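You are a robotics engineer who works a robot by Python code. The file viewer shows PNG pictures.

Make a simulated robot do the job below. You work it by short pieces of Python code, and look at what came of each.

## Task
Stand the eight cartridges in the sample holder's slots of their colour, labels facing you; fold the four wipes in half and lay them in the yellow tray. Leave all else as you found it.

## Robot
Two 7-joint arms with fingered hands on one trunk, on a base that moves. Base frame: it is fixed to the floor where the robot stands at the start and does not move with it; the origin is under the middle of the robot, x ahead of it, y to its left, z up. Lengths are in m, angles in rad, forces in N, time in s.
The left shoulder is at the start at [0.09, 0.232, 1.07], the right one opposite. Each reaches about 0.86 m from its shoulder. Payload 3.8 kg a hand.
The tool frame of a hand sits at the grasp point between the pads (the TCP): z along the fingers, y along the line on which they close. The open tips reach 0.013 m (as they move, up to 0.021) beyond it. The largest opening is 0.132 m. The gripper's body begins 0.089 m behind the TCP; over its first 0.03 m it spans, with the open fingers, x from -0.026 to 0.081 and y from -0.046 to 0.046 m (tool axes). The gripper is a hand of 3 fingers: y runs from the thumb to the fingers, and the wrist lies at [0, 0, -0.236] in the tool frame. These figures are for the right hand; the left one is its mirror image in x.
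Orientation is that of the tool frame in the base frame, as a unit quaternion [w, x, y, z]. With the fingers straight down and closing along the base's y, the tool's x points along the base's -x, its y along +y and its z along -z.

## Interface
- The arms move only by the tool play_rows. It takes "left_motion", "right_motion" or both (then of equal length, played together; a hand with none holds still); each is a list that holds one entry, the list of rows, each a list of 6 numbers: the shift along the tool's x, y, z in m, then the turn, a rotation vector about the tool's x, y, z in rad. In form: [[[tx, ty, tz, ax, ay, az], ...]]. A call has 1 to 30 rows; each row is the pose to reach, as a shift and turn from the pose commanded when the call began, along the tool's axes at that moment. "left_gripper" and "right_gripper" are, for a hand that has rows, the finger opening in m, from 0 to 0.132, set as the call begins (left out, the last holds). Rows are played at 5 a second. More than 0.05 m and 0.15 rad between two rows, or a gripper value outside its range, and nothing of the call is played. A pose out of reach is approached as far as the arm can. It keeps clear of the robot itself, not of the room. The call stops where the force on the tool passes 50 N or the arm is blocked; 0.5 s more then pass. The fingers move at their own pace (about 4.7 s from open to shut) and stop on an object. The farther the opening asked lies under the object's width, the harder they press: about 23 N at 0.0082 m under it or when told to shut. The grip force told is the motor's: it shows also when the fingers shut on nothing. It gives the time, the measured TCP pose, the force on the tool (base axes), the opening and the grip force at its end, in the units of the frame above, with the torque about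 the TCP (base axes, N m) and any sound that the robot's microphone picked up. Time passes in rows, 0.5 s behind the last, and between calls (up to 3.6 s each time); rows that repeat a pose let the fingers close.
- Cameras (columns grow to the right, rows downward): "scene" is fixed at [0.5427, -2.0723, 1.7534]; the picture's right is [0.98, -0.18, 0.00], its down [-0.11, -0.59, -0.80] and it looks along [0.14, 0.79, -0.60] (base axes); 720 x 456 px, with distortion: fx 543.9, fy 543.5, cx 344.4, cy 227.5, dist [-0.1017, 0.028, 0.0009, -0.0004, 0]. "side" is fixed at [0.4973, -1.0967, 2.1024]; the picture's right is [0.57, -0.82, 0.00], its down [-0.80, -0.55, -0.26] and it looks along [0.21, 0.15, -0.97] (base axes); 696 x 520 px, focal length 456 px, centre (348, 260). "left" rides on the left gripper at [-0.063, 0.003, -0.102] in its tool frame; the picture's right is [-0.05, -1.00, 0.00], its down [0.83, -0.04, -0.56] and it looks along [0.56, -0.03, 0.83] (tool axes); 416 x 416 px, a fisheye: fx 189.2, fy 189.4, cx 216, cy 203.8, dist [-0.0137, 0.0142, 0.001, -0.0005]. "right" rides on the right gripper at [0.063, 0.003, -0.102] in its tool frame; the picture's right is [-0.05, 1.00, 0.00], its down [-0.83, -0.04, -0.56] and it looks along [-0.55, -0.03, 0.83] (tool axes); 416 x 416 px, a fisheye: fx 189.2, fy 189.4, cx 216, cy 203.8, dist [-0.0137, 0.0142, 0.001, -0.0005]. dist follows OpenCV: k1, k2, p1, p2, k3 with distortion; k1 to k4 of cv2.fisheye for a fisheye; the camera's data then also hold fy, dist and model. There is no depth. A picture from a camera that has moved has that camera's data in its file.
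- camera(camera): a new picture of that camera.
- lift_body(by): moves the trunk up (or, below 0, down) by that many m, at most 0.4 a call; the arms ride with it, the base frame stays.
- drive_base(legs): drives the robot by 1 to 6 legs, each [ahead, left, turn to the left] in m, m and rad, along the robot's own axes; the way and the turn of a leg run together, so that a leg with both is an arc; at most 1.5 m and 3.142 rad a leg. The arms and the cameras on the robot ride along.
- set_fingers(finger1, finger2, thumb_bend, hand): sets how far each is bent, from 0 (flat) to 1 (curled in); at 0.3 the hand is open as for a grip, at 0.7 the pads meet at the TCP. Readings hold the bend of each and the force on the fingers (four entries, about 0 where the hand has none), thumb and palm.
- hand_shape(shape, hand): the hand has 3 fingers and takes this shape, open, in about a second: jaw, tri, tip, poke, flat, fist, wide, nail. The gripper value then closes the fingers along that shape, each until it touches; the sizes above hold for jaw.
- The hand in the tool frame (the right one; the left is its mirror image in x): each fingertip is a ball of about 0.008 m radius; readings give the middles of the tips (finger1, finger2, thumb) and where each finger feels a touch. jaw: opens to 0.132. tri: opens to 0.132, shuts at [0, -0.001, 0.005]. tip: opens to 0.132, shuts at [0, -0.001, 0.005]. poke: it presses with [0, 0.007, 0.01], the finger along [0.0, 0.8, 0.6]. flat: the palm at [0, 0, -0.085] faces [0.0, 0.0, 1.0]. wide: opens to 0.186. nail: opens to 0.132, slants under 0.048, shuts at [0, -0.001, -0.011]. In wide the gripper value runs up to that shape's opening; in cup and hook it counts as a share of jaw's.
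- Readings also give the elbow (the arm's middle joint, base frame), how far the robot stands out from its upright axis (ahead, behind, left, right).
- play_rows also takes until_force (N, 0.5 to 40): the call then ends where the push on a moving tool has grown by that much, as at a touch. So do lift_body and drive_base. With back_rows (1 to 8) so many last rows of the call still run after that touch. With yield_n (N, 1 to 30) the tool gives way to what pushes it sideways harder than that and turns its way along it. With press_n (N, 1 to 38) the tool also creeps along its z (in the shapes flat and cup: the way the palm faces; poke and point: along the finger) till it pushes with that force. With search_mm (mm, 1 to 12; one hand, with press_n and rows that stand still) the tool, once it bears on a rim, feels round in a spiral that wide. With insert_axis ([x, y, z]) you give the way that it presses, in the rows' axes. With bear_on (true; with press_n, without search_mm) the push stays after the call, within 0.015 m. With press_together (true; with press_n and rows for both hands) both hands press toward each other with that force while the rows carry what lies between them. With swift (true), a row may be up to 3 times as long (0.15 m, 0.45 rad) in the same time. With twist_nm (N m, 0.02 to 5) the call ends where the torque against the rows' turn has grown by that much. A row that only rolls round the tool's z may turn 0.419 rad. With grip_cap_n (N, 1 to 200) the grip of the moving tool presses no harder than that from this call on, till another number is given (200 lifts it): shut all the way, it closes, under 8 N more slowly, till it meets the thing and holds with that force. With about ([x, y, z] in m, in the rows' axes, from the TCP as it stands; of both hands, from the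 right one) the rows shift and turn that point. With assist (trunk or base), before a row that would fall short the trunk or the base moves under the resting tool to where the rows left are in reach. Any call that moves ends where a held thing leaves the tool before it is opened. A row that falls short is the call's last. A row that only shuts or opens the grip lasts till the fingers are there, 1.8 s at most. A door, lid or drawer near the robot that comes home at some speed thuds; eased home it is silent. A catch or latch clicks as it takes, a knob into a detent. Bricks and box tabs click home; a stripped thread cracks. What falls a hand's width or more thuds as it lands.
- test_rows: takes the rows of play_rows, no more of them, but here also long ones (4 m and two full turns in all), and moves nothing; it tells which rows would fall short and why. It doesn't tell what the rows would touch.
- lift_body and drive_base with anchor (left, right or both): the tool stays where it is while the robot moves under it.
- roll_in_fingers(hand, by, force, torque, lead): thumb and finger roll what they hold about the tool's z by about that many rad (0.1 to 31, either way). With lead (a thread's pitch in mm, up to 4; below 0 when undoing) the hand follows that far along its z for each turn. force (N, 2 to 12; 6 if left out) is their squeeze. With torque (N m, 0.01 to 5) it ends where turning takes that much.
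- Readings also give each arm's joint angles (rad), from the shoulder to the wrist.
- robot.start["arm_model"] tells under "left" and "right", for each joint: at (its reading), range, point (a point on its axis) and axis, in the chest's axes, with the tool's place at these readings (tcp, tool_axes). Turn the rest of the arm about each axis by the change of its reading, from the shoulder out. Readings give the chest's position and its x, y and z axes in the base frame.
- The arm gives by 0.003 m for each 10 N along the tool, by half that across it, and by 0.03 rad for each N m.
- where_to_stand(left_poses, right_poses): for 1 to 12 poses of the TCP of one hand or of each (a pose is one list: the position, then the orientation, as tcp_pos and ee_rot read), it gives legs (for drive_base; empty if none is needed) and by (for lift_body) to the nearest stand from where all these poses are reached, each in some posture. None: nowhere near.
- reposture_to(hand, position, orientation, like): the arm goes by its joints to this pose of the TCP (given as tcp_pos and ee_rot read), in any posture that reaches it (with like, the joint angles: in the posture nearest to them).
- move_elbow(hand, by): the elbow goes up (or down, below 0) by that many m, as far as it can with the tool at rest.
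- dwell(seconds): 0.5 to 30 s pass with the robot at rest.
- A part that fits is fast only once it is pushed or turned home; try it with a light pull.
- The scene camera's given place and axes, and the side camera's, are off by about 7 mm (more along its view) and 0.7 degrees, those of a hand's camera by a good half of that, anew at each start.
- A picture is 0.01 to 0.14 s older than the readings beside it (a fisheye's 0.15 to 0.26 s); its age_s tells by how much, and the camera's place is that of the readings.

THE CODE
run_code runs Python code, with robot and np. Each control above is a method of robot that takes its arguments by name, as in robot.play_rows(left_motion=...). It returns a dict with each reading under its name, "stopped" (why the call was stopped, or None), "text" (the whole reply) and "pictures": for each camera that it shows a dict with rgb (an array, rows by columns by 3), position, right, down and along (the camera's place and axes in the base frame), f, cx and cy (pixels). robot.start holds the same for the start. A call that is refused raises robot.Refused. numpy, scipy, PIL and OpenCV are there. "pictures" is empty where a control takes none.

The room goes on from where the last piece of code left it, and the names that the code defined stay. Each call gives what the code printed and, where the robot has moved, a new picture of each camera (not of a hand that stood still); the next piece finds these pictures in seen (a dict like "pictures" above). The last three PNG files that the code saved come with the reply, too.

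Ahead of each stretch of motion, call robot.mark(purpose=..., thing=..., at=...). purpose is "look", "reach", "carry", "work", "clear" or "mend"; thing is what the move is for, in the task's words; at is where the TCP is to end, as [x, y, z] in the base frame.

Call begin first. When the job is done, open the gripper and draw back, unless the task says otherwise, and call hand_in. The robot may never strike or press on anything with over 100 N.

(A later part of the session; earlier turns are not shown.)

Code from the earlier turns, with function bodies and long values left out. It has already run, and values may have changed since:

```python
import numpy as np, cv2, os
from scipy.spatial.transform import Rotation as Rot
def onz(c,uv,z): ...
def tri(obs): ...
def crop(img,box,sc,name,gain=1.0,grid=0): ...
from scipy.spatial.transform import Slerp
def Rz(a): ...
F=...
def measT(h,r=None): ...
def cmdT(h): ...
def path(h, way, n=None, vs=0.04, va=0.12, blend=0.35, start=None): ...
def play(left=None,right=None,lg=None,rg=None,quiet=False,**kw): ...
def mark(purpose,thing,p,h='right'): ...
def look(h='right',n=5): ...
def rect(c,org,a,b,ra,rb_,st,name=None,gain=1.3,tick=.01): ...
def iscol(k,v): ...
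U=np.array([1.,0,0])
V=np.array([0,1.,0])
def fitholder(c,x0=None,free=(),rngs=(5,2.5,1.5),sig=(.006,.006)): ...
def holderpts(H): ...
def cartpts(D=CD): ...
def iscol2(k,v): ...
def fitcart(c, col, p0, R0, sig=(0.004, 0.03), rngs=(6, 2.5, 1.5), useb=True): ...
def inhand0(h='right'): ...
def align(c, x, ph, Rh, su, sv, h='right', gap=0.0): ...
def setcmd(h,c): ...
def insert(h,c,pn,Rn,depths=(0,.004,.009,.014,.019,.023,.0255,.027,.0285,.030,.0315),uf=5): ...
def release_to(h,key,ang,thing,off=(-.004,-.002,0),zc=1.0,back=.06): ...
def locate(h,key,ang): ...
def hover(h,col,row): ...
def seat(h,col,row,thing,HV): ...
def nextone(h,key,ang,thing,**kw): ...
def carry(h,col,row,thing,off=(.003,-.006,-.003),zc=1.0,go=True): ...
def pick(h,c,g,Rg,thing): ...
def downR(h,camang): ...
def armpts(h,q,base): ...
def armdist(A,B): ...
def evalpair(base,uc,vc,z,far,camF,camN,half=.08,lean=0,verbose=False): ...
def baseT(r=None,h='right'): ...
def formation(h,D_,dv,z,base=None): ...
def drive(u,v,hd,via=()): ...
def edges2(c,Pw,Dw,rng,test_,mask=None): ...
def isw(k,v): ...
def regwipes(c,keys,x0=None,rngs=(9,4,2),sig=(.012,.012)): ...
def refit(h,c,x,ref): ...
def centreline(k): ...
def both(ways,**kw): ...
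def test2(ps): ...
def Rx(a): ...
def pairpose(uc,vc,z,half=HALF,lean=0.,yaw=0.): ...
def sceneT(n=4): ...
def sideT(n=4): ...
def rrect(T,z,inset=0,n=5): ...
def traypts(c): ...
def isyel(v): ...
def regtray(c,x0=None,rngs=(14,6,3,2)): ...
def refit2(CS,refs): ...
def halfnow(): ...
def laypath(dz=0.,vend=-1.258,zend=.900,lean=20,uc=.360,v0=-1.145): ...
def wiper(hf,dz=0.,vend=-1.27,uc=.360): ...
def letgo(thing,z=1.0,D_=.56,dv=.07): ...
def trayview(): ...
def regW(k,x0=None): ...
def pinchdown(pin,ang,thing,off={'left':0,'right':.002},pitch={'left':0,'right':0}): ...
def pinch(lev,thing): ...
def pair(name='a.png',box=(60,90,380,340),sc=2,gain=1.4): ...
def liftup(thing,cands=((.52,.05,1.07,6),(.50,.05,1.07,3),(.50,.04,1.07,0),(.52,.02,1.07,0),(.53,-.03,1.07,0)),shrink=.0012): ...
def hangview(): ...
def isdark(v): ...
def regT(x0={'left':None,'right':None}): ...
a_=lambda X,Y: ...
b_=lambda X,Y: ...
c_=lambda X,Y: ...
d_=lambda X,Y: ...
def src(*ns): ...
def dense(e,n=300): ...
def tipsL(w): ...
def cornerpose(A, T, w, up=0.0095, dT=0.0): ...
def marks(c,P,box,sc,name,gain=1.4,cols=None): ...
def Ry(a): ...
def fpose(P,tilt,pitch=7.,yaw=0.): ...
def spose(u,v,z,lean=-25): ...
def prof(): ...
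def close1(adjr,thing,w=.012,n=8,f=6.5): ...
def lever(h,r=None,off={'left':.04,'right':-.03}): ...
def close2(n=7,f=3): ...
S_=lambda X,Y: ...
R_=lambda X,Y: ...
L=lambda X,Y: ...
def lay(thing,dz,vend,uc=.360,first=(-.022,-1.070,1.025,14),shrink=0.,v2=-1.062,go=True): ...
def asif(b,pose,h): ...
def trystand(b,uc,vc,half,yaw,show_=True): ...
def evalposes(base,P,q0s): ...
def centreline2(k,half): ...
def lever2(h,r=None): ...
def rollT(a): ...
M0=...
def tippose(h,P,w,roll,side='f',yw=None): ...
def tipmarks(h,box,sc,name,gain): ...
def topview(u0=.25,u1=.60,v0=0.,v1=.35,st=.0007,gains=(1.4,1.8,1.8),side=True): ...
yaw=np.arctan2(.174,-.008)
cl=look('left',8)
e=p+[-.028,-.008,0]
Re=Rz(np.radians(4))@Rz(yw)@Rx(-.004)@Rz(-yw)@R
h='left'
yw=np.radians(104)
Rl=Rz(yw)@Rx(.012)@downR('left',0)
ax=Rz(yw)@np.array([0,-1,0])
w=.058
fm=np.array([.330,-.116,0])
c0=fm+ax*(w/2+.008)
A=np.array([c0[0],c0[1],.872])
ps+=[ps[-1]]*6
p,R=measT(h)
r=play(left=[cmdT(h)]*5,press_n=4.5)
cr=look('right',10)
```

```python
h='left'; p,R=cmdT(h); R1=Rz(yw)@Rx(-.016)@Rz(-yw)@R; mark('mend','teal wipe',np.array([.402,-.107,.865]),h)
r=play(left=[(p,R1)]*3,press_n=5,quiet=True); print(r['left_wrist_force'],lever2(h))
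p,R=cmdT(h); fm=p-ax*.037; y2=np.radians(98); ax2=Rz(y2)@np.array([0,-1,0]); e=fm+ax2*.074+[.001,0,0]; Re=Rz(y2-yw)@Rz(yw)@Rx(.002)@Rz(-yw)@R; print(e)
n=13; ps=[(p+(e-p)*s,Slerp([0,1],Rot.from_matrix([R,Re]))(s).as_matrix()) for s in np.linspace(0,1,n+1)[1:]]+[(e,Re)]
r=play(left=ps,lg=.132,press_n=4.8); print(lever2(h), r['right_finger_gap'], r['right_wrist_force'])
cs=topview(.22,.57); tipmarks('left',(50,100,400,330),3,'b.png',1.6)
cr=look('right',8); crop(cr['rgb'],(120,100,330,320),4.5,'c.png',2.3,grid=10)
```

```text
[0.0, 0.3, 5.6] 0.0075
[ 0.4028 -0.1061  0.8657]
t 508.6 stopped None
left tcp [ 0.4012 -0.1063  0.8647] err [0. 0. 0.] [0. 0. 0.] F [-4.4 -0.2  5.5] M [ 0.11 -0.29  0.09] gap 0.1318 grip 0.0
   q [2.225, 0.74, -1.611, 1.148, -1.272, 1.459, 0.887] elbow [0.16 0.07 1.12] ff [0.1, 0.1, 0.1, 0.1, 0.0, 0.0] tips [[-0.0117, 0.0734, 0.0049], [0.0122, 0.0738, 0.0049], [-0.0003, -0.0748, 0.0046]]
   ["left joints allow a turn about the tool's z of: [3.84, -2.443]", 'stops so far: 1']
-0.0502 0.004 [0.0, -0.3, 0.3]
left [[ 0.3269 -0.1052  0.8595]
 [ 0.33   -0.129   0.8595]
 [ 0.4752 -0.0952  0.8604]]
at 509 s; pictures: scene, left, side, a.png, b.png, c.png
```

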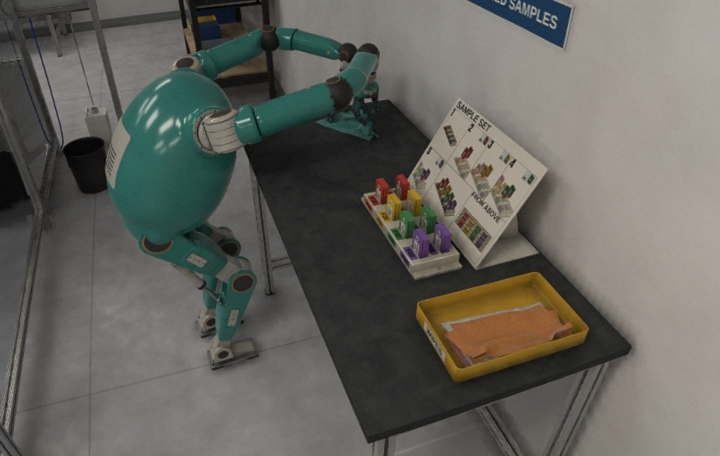

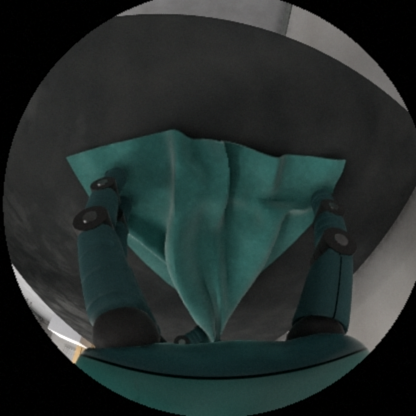

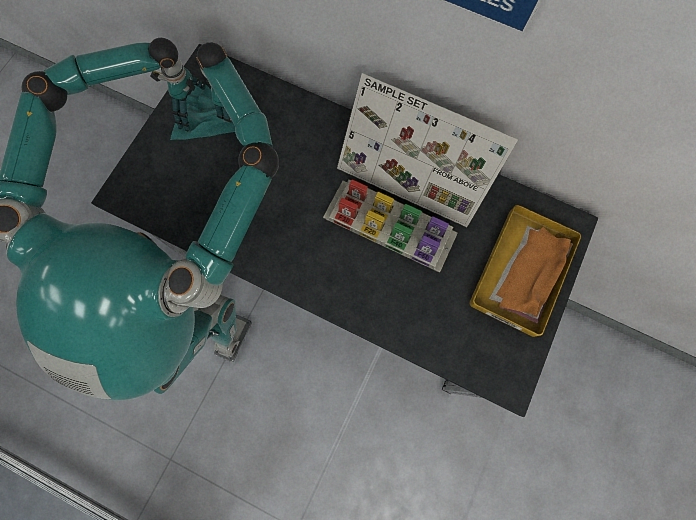

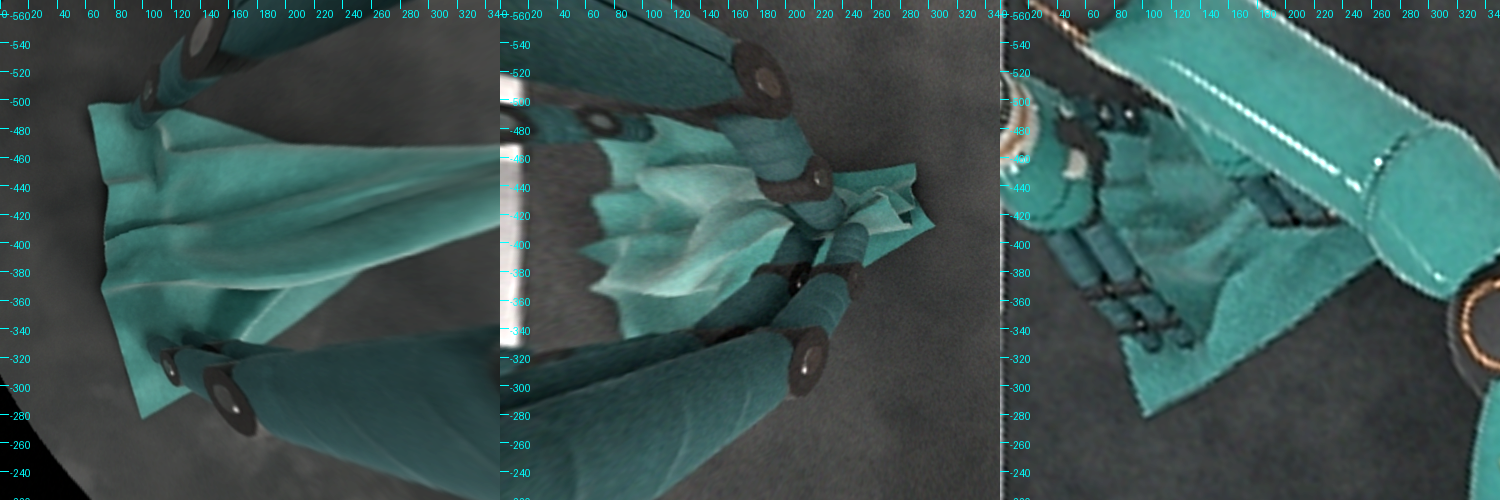

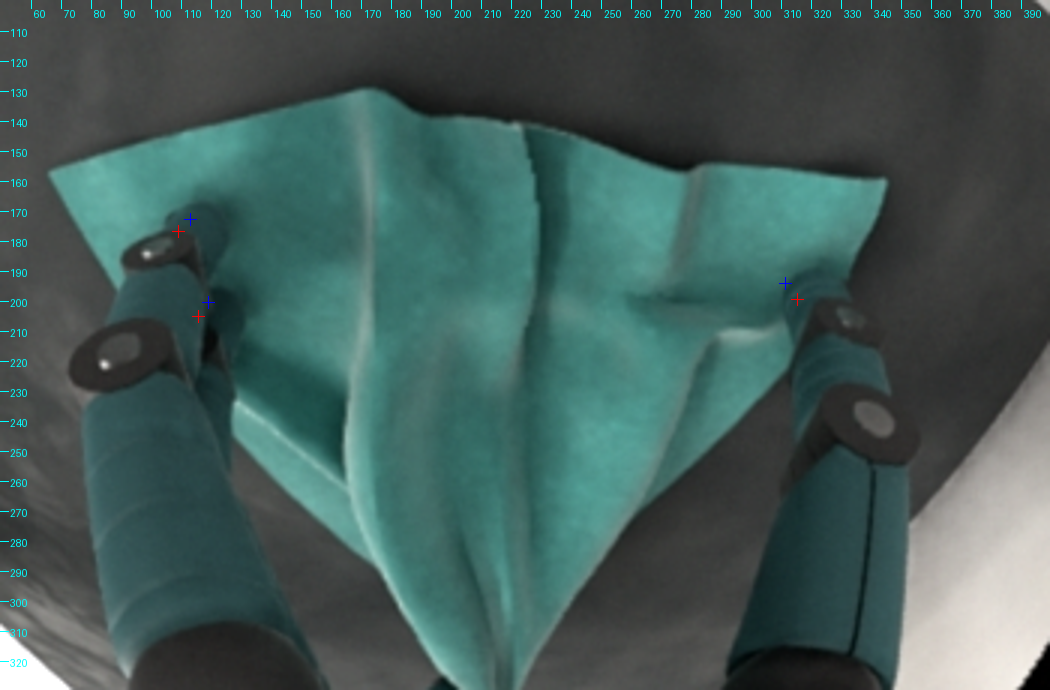

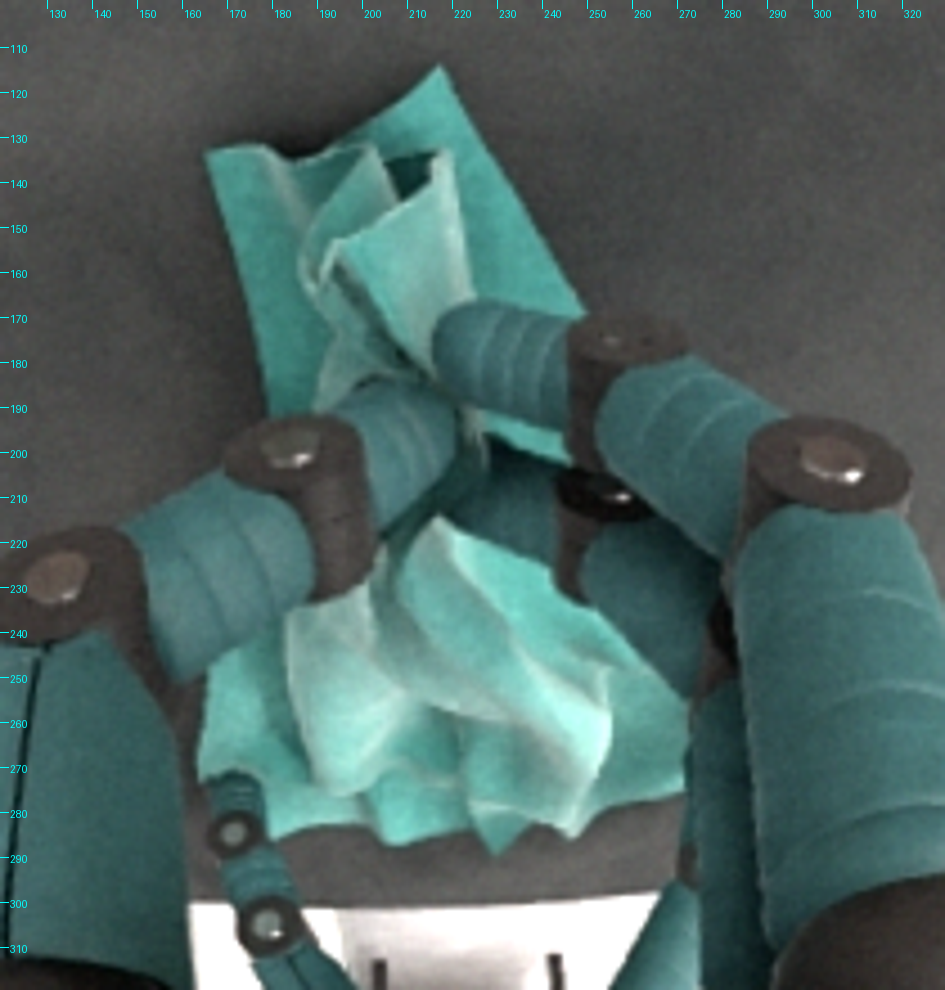

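```python
cl=look('left',8); cr=look('right',12)
crop(cl['rgb'],(140,115,310,245),6.5,'a.png',1.8,grid=10); crop(cr['rgb'],(160,245,280,300),10,'b.png',2.2,grid=10)
s=sideT(8); rect(s,[0,0,.8485],-V,-U,(.04,.24),(-.52,-.26),.0003,'c.png',1.9,.01)
for a,b in [((172,129),(246,285)),((222,141),(229.5,289.5)),((255,150),(206,287)),((282,154),(200,283))]: print(tri([(cl,np.array(a,float)),(cr,np.array(b,float))]))
print(onz(cl,np.array([(66,157),(345,159.5),(150,133),(190,138),(275,156)],float),.853).round(4))
```

```text
(array([ 0.3694, -0.0697,  0.8511]), [array([2.2, 0.1]), array([0.9, 0.1])])
(array([ 0.398 , -0.0708,  0.858 ]), [array([-2.3, -0.2]), array([-0.9,  0.1])])
(array([ 0.4268, -0.0733,  0.852 ]), [array([7.5, 1.6]), array([ 3.2, -0.9])])
(array([ 0.4417, -0.073 ,  0.8463]), [array([-1.4, -0.3]), array([-0.6,  0.3])])
[[ 0.2818 -0.0969  0.853 ]
 [ 0.4919 -0.0606  0.853 ]
 [ 0.3545 -0.0736  0.853 ]
 [ 0.3802 -0.0735  0.853 ]
 [ 0.4355 -0.0739  0.853 ]]
at 509 s; pictures: a.png, b.png, c.png
```

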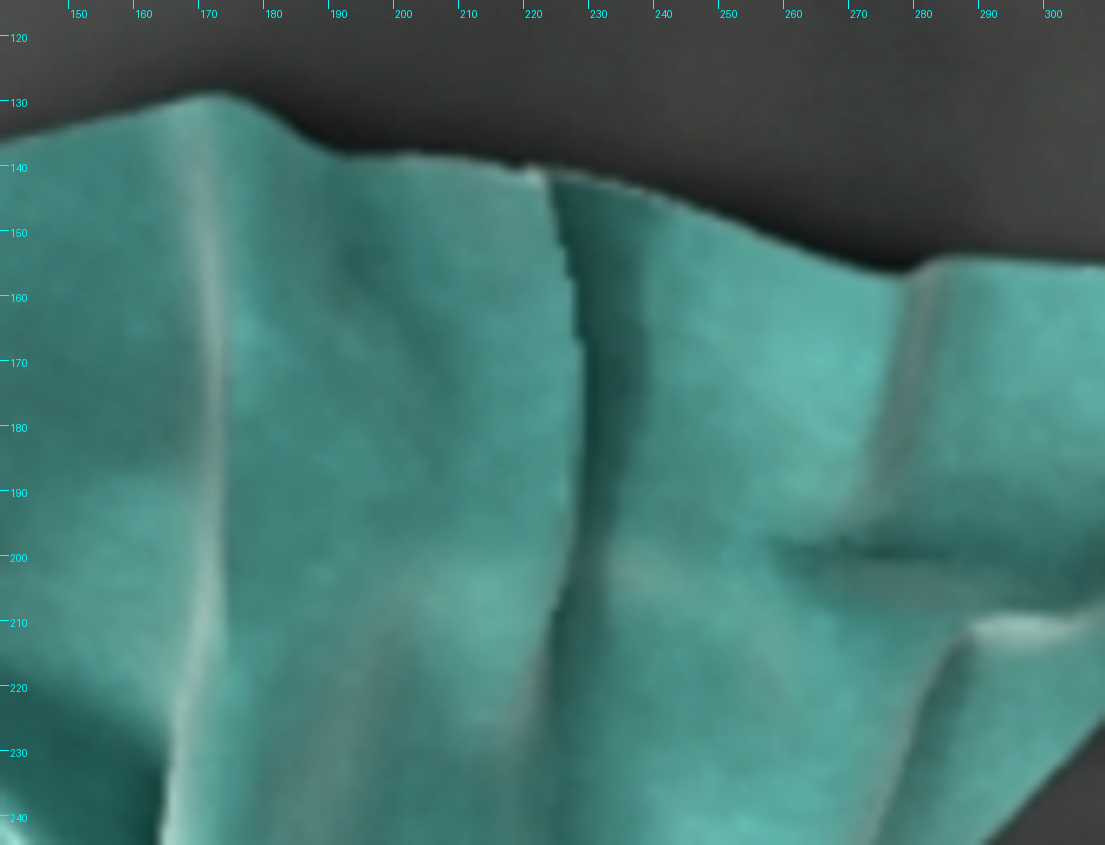

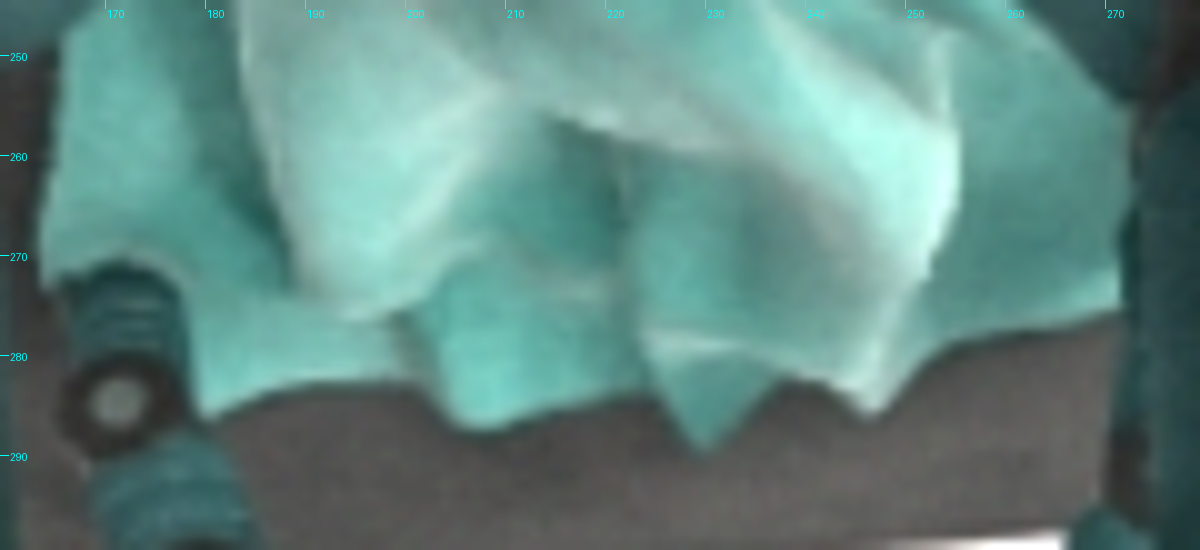

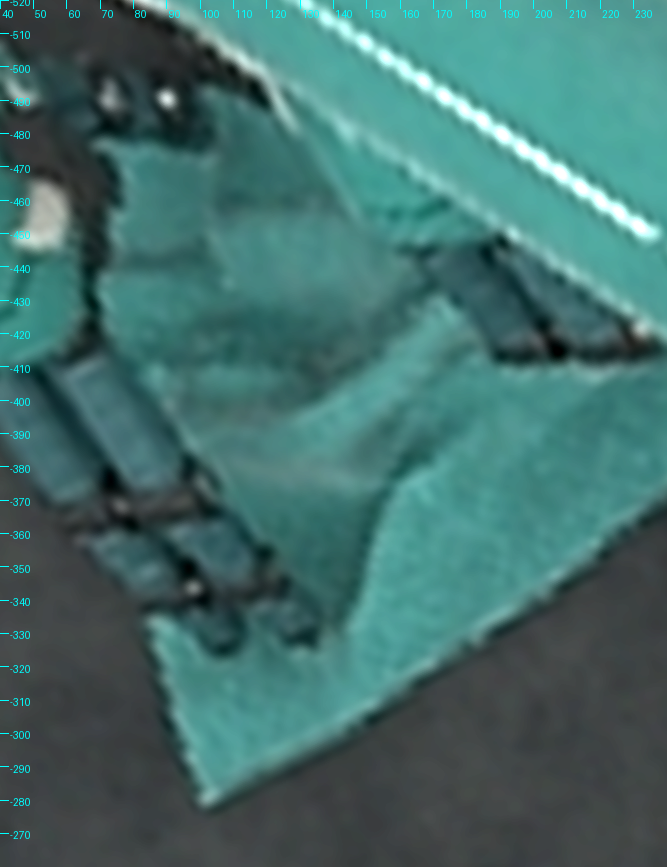

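```python
h='left'; yw=np.radians(98); Rl=Rz(yw)@Rx(.013)@downR('left',0); ax=Rz(yw)@np.array([0,-1,0])
w=.036; fm=np.array([.3695,-.110,0]); c0=fm+ax*(w/2+.008); A=np.array([c0[0],c0[1],.872]); print(A,c0+ax*(w/2+.009))
p,R=cmdT(h); mark('reach','teal wipe',A-[0,0,.007],h)
r=play(left=[(p+[0,0,.010],R),(p+[0,0,.026],R)],quiet=True)
ps=path(h,[(A+[0,0,.024],Rl)],n=13)+[(A+[0,0,.022],Rl),(A+[0,0,.019],Rl),(A+[0,0,.016],Rl)]
r=play(left=ps,lg=w); p,R=measT(h); print((np.array(r[h+'_fingertips'])@R.T+p).round(4))
M0[h]=Rz(-yaw)@F[h].R.T@r[h+'_ft_torque']
cs=topview(.22,.57); tipmarks('left',(120,110,340,290),5,'b.png',1.7)
```

```text
[ 0.3952 -0.1064  0.872 ] [ 0.422  -0.1026  0.    ]
t 515.2 stopped None
left tcp [ 0.3971 -0.1057  0.8855] err [ 0.0018  0.0007 -0.0025] [-0.001  0.004  0.002] F [-0.6 -1.1  0.3] M [ 0.19 -0.09  0.02] gap 0.0359 grip 0.0
   q [2.251, 0.747, -1.593, 1.136, -1.246, 1.513, 0.876] elbow [0.16 0.07 1.13] ff [0.0, 0.1, 0.0, 0.0, 0.0, 0.1] tips [[-0.0122, 0.0249, 0.0046], [0.0122, 0.0246, 0.0051], [0.0003, -0.0266, 0.0046]]
   ["left joints allow a turn about the tool's z of: [3.84, -2.443]", 'stops so far: 1']
[[ 0.3706 -0.0971  0.8813]
 [ 0.3743 -0.1212  0.8808]
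 [ 0.4234 -0.1022  0.8804]]
left [[ 0.3706 -0.0971  0.8813]
 [ 0.3743 -0.1212  0.8808]
 [ 0.4234 -0.1022  0.8804]]
at 515 s; pictures: scene, left, side, a.png, b.png
```

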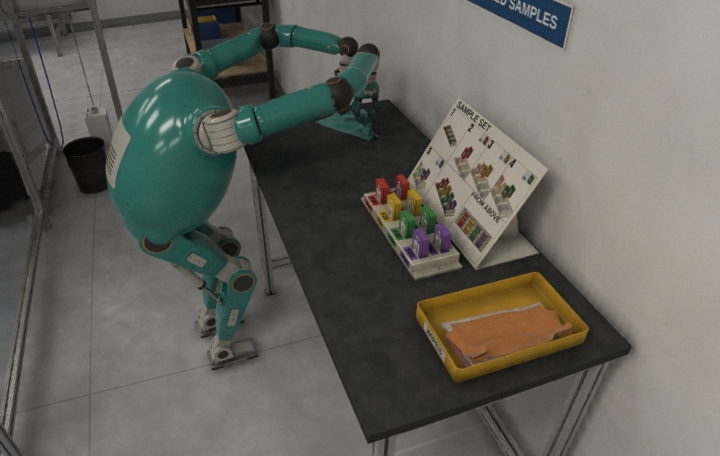

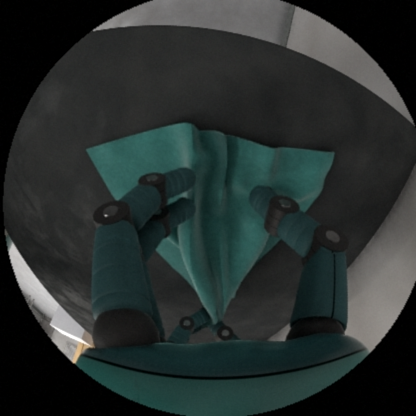

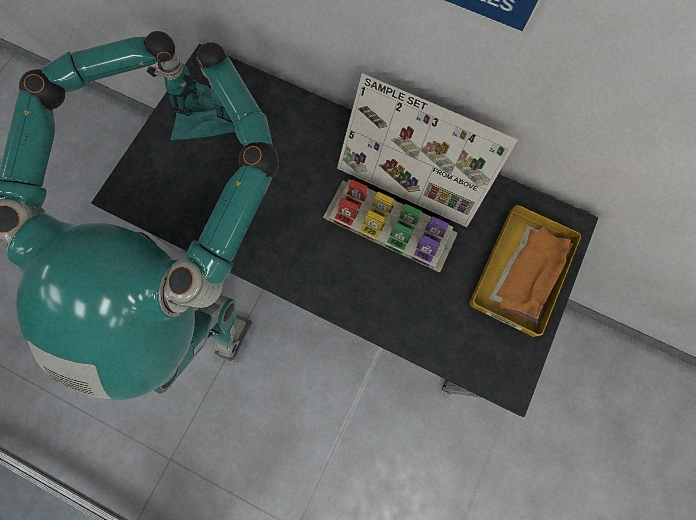

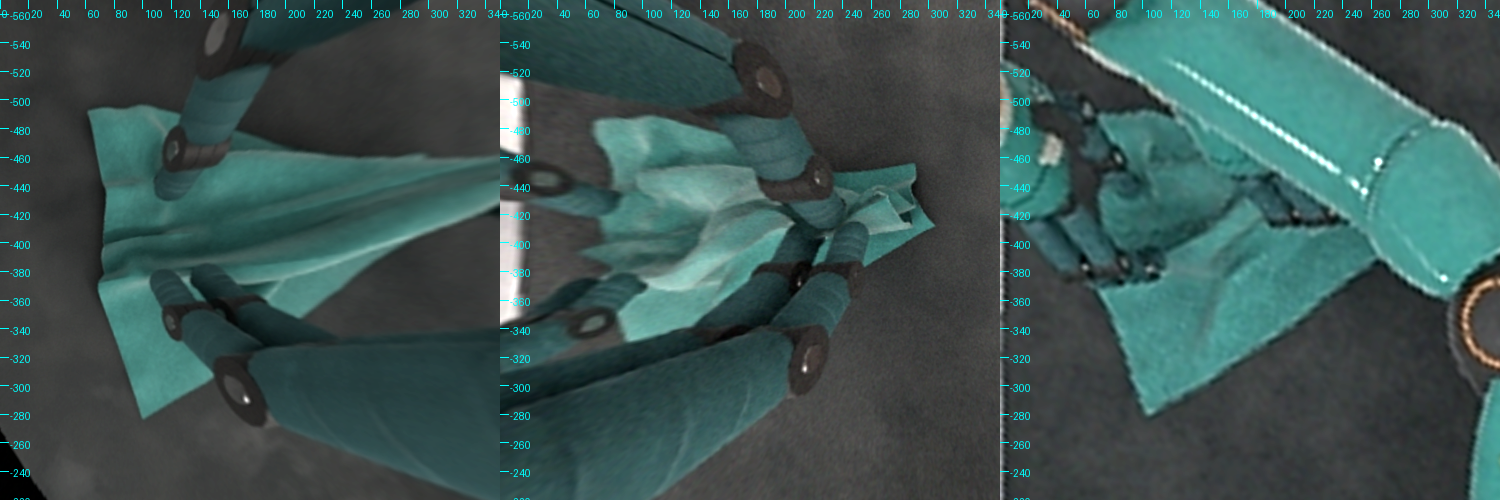

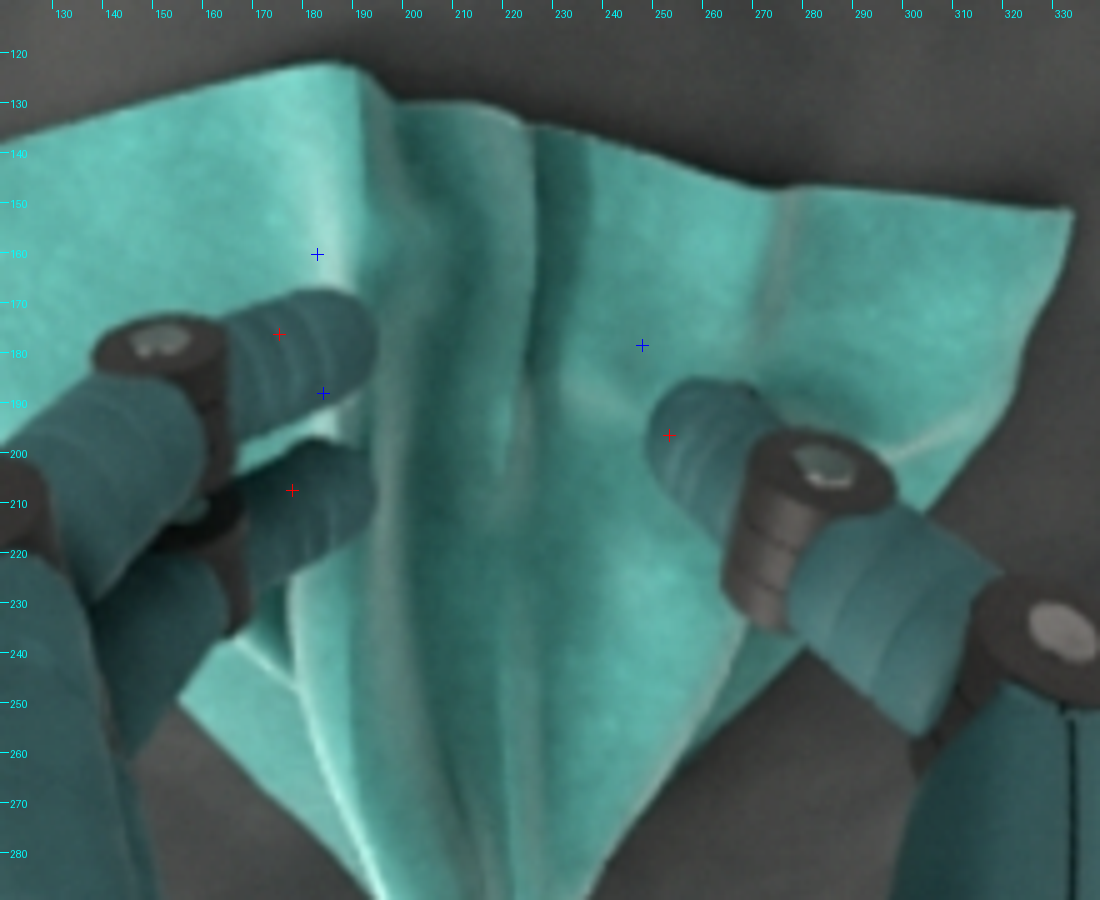

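```python
cr=look('right',14); crop(cr['rgb'],(170,215,285,300),10,'b.png',2.2,grid=10)
cl=look('left',8); crop(cl['rgb'],(160,110,280,230),8,'a.png',1.7,grid=10)
```

```text
at 515 s; pictures: b.png, a.png
```

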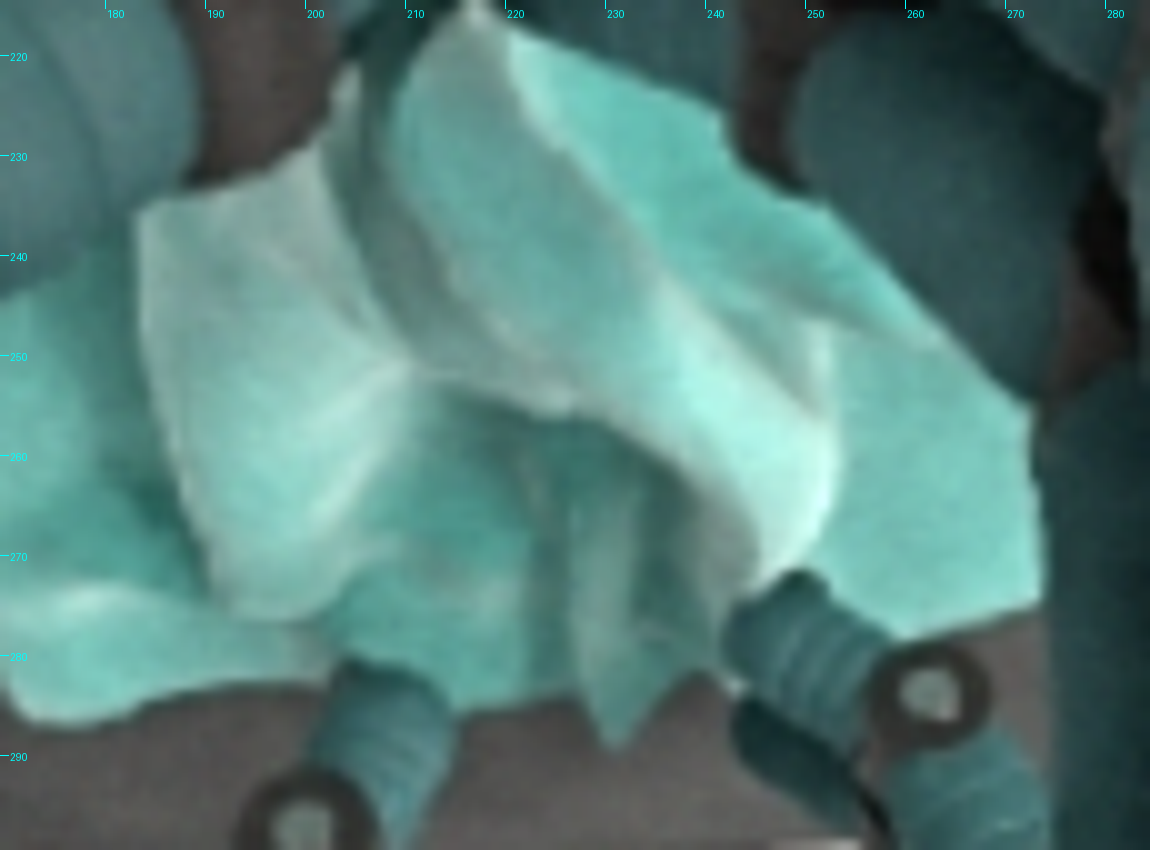

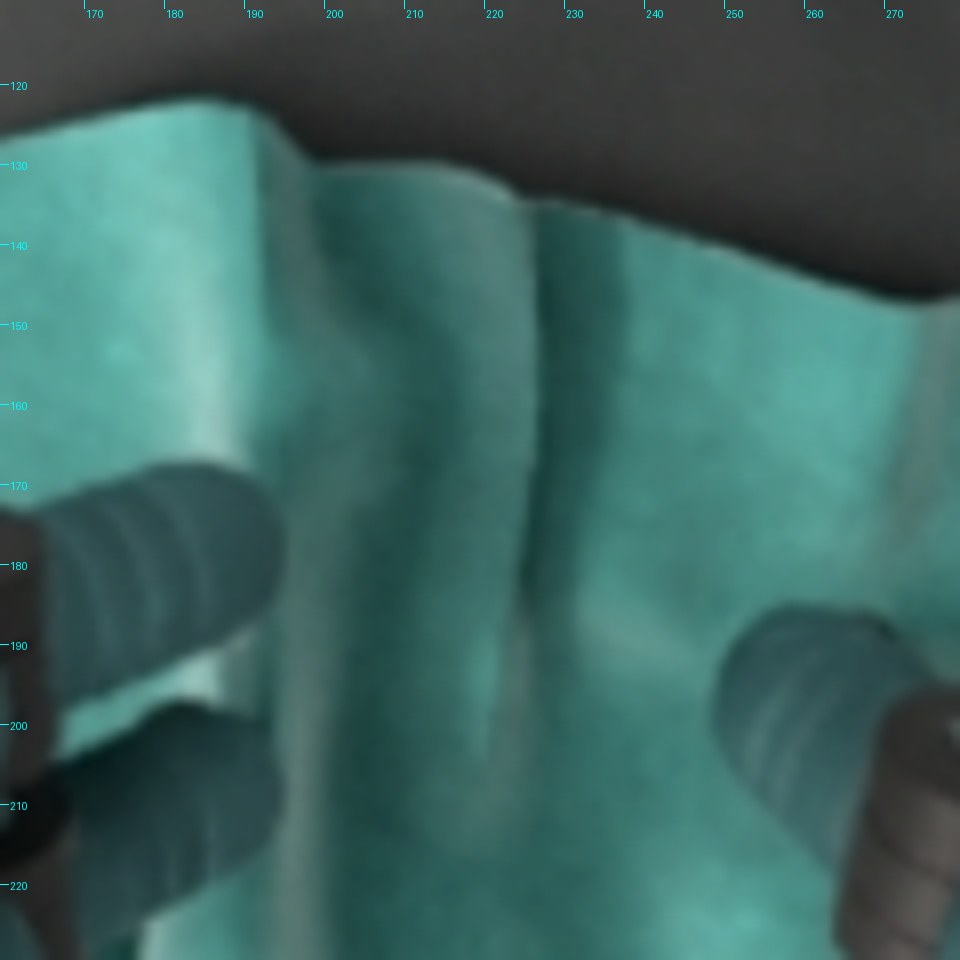

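```python
h='left'; w=.047; A=np.array([.3958,-.1055,.873]); Rl=Rz(yw)@Rx(.015)@downR('left',0)
p,R=cmdT(h); mark('reach','teal wipe',A-[0,0,.008],h)
r=play(left=[(p,R),(A+[0,0,.012],Rl),(A+[0,0,.006],Rl),(A,Rl)],lg=w,quiet=True)
r=play(left=[cmdT(h)]*6,press_n=6.5); print(lever2(h))
tipmarks('left',(110,110,340,290),4.5,'a.png',1.7)
cr=look('right',10); crop(cr['rgb'],(170,215,285,305),9,'b.png',2.2,grid=10)
```

```text
t 518.4 stopped None
left tcp [ 0.3979 -0.1049  0.865 ] err [0. 0. 0.] [0. 0. 0.] F [ 0.1 -0.2  7.8] M [ 0.16 -0.19  0.13] gap 0.048 grip 0.0
   q [2.22, 0.744, -1.6, 1.148, -1.269, 1.477, 0.88] elbow [0.16 0.08 1.12] ff [0.1, 0.1, 0.1, 0.0, 4.8, 0.1] tips [[-0.012, 0.0315, 0.0048], [0.0125, 0.0307, 0.0051], [0.0001, -0.0326, 0.0037]]
   ["left joints allow a turn about the tool's z of: [3.84, -2.443]", 'stops so far: 1']
-0.0135
left [[ 0.365  -0.0973  0.8606]
 [ 0.3691 -0.1215  0.8603]
 [ 0.4301 -0.1005  0.8609]]
at 518 s; pictures: scene, left, side, a.png, b.png
```

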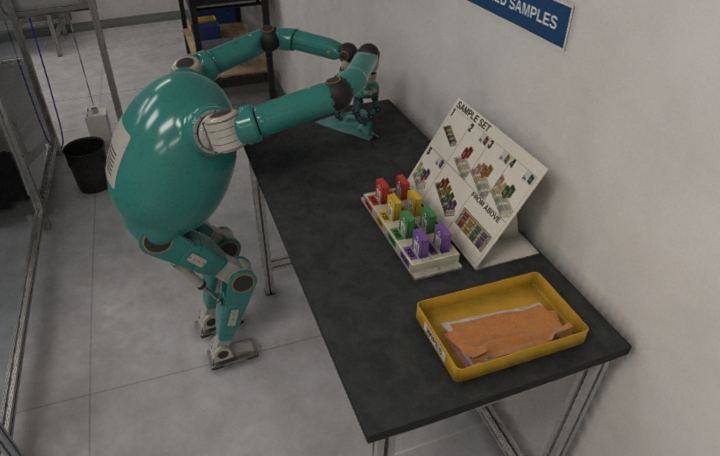

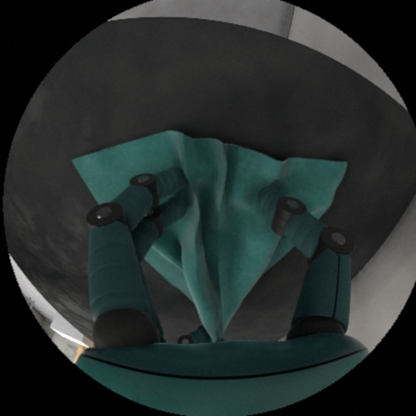

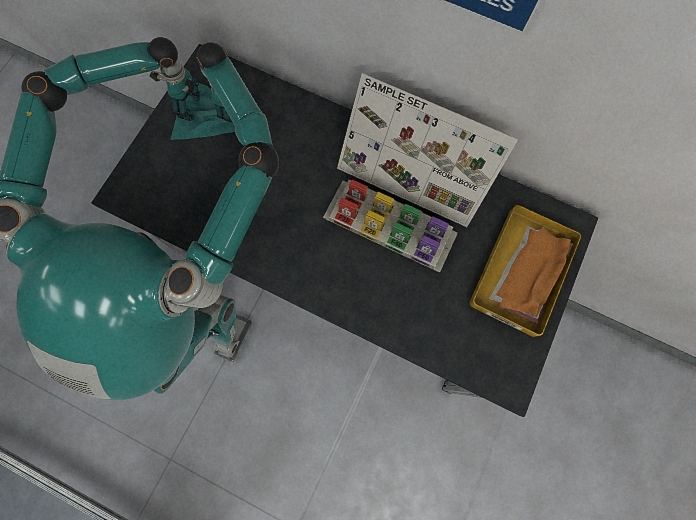

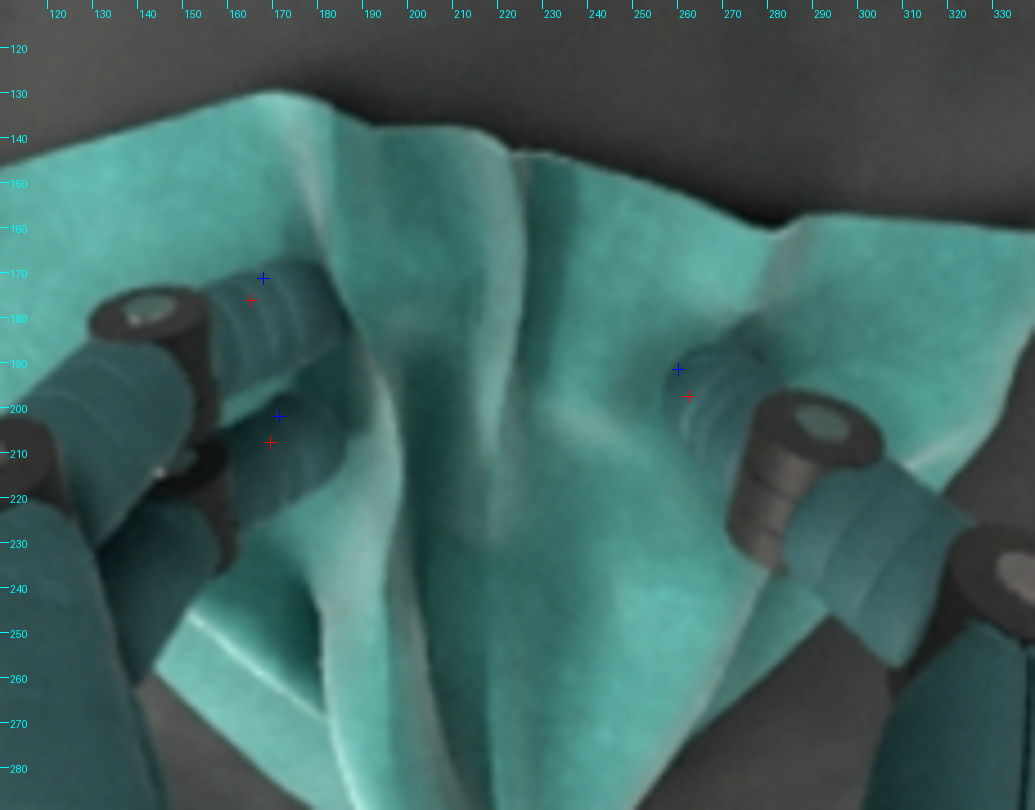

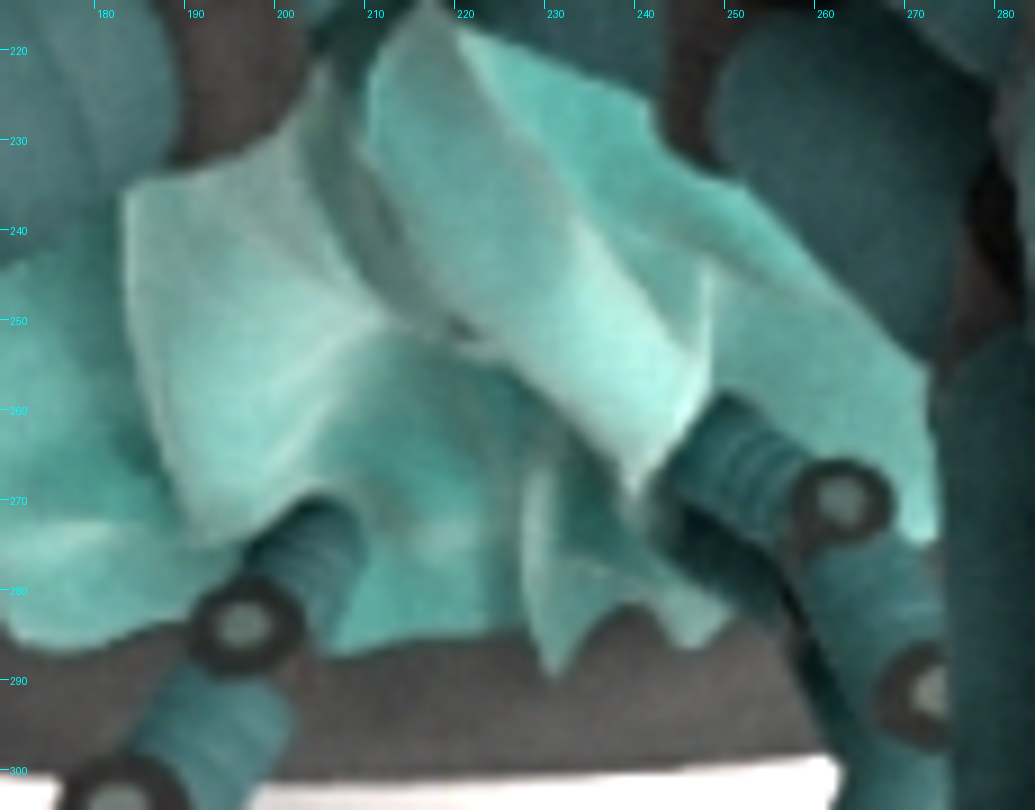

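```python
h='left'; p,R=cmdT(h); mark('work','teal wipe',p,h)
r=play(left=[(p,Rz(yw)@Rx(-.003)@Rz(-yw)@R)]*8,press_n=6,lg=.012); print(lever2(h))
cs=topview(.22,.57); crop(cs[0]['rgb'],(150,110,310,270),6,'b.png',1.7,grid=10)
cr=look('right',10); crop(cr['rgb'],(170,215,285,305),9,'c.png',2.2,grid=10)
```

```text
t 520.5 stopped None
left tcp [ 0.3967 -0.1057  0.8639] err [0. 0. 0.] [0. 0. 0.] F [-1.6  0.1  7.5] M [ 0.16 -0.04  0.03] gap 0.0088 grip 1.3
   q [2.218, 0.744, -1.6, 1.152, -1.269, 1.475, 0.881] elbow [0.16 0.08 1.12] ff [0.0, 0.0, 0.0, 0.0, 0.1, 0.1] tips [[-0.012, 0.009, 0.0048], [0.0119, 0.0096, 0.0044], [0.0002, -0.0093, 0.0011]]
   ["left joints allow a turn about the tool's z of: [3.84, -2.443]", 'stops so far: 1']
0.0035
at 520 s; pictures: scene, left, side, a.png, b.png, c.png
```

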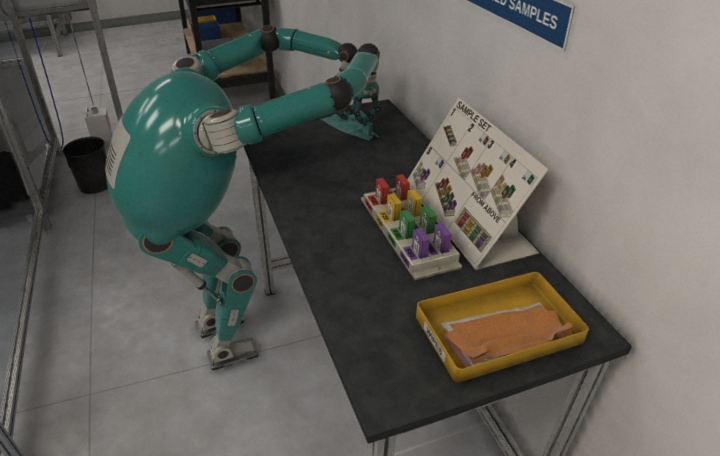

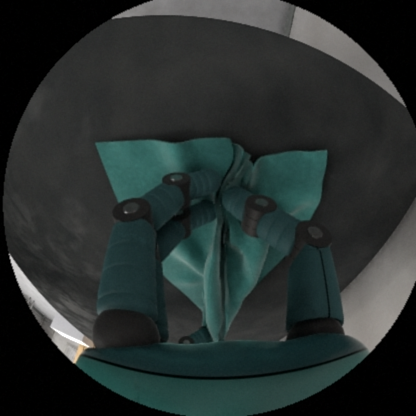

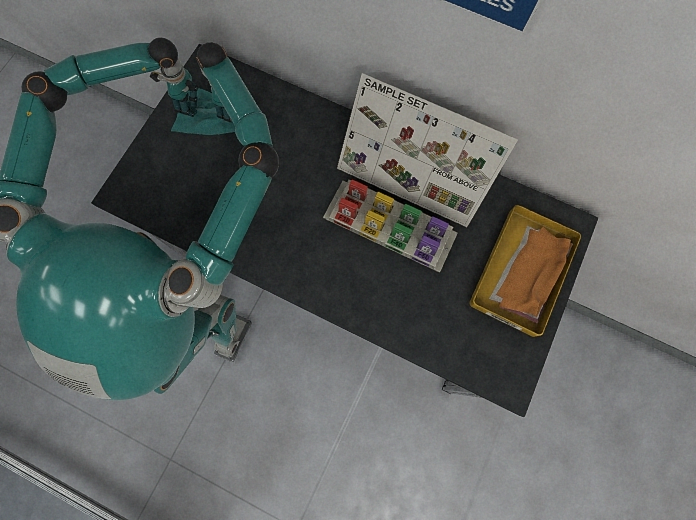

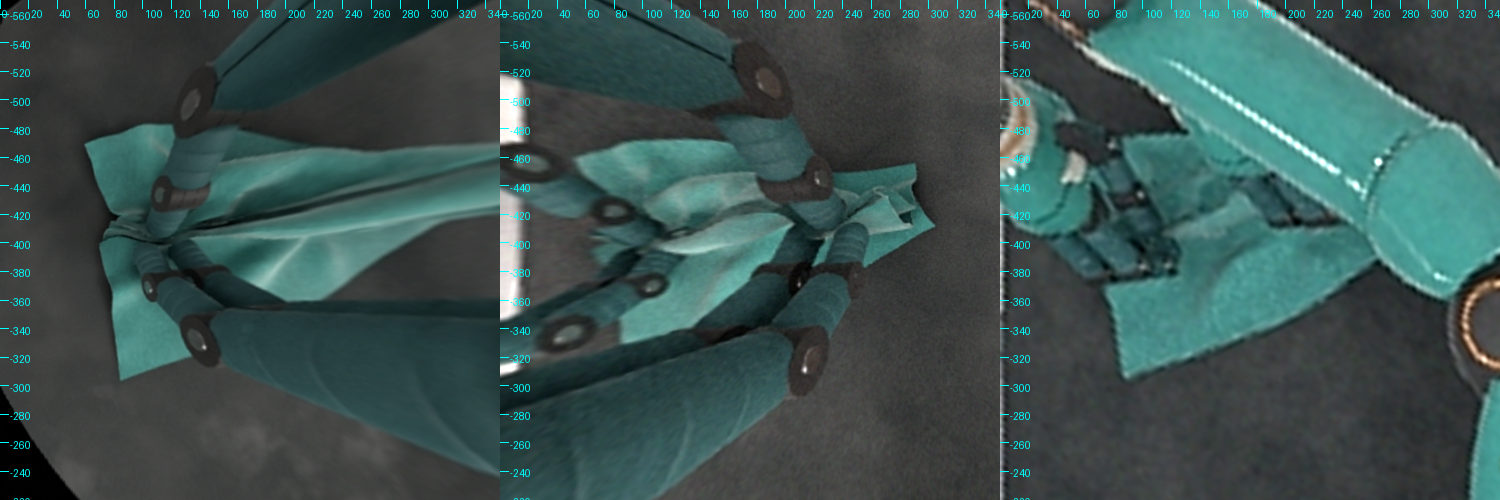

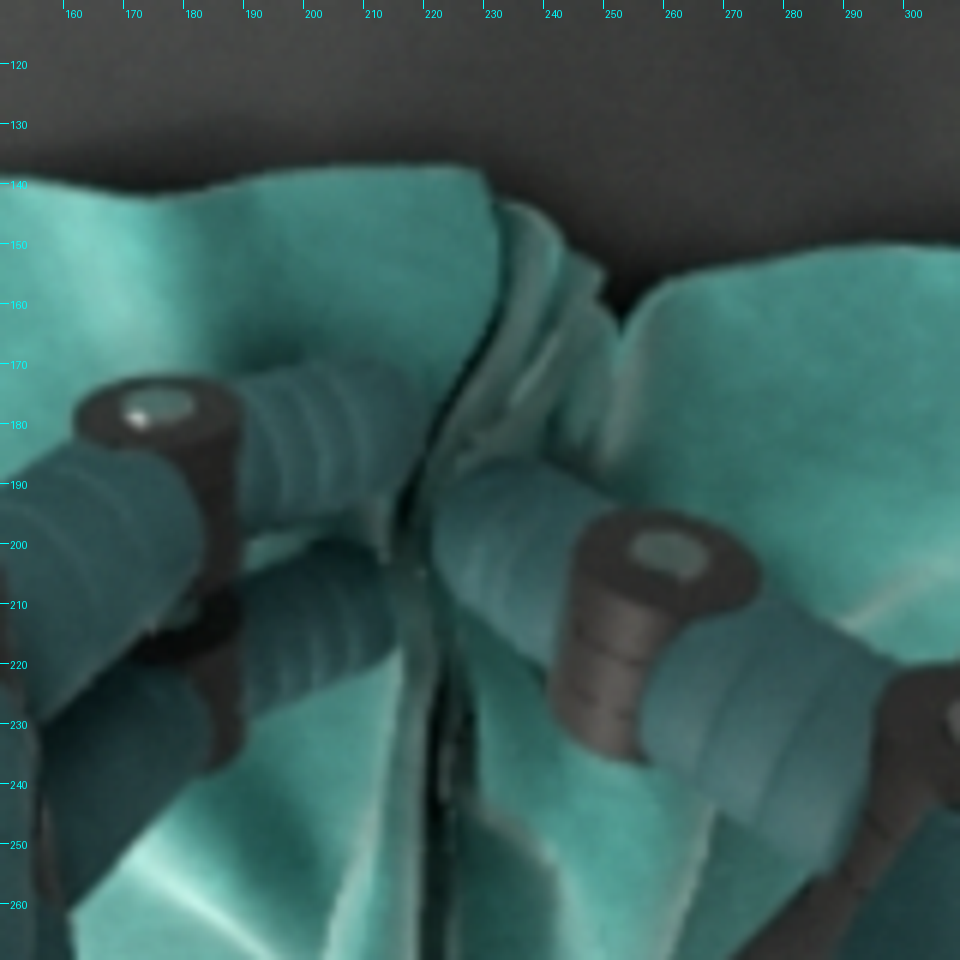

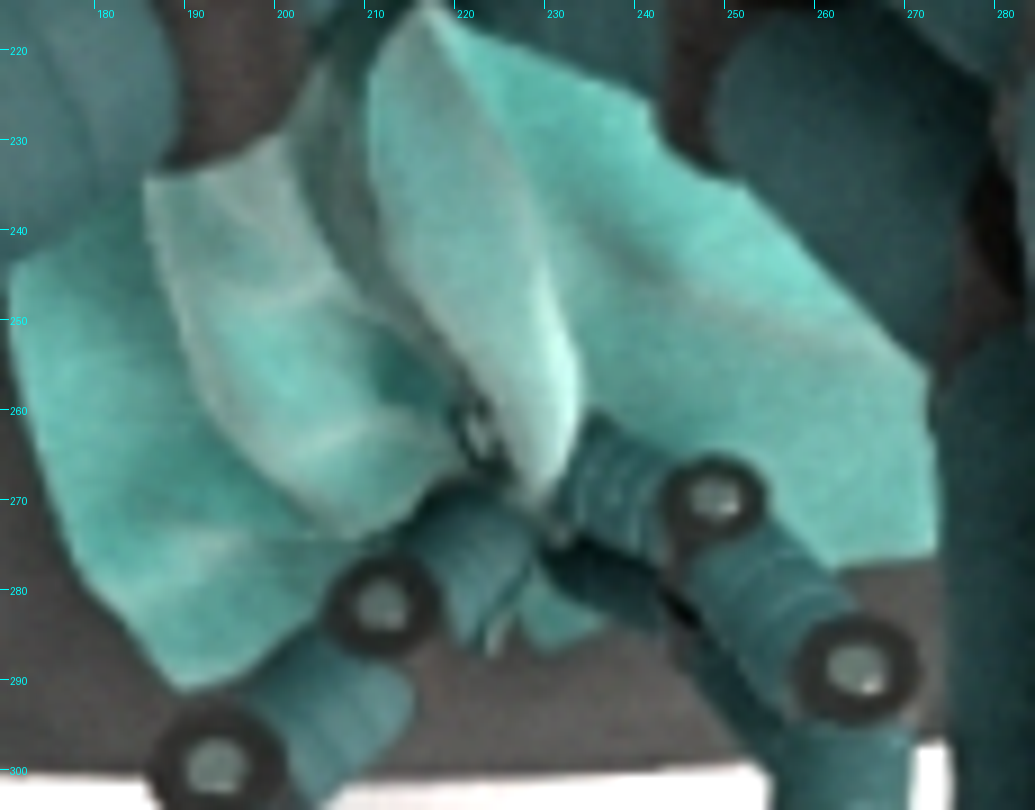

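```python
h='left'
r=play(left=[cmdT(h)]*5,press_n=3.5,lg=0)
cl=look('left',6); crop(cl['rgb'],(170,120,290,260),6,'a.png',1.8,grid=10)
cr=look('right',10); crop(cr['rgb'],(190,235,270,305),10,'b.png',2.2,grid=10)
```

```text
t 522.0 stopped None
left tcp [ 0.3969 -0.1055  0.864 ] err [0. 0. 0.] [0. 0. 0.] F [-0.7 -0.3  3.1] M [ 0.1  -0.06  0.02] gap 0.0077 grip 23.3
   q [2.218, 0.744, -1.599, 1.154, -1.267, 1.477, 0.881] elbow [0.16 0.08 1.12] ff [0.0, 0.0, 0.1, 0.0, 0.0, 0.0] tips [[-0.012, 0.0078, 0.0033], [0.0119, 0.0093, 0.0032], [-0.0006, -0.007, 0.0023]]
   ["left joints allow a turn about the tool's z of: [3.84, -2.443]", 'stops so far: 1']
at 522 s; pictures: scene, side, a.png, b.png
```

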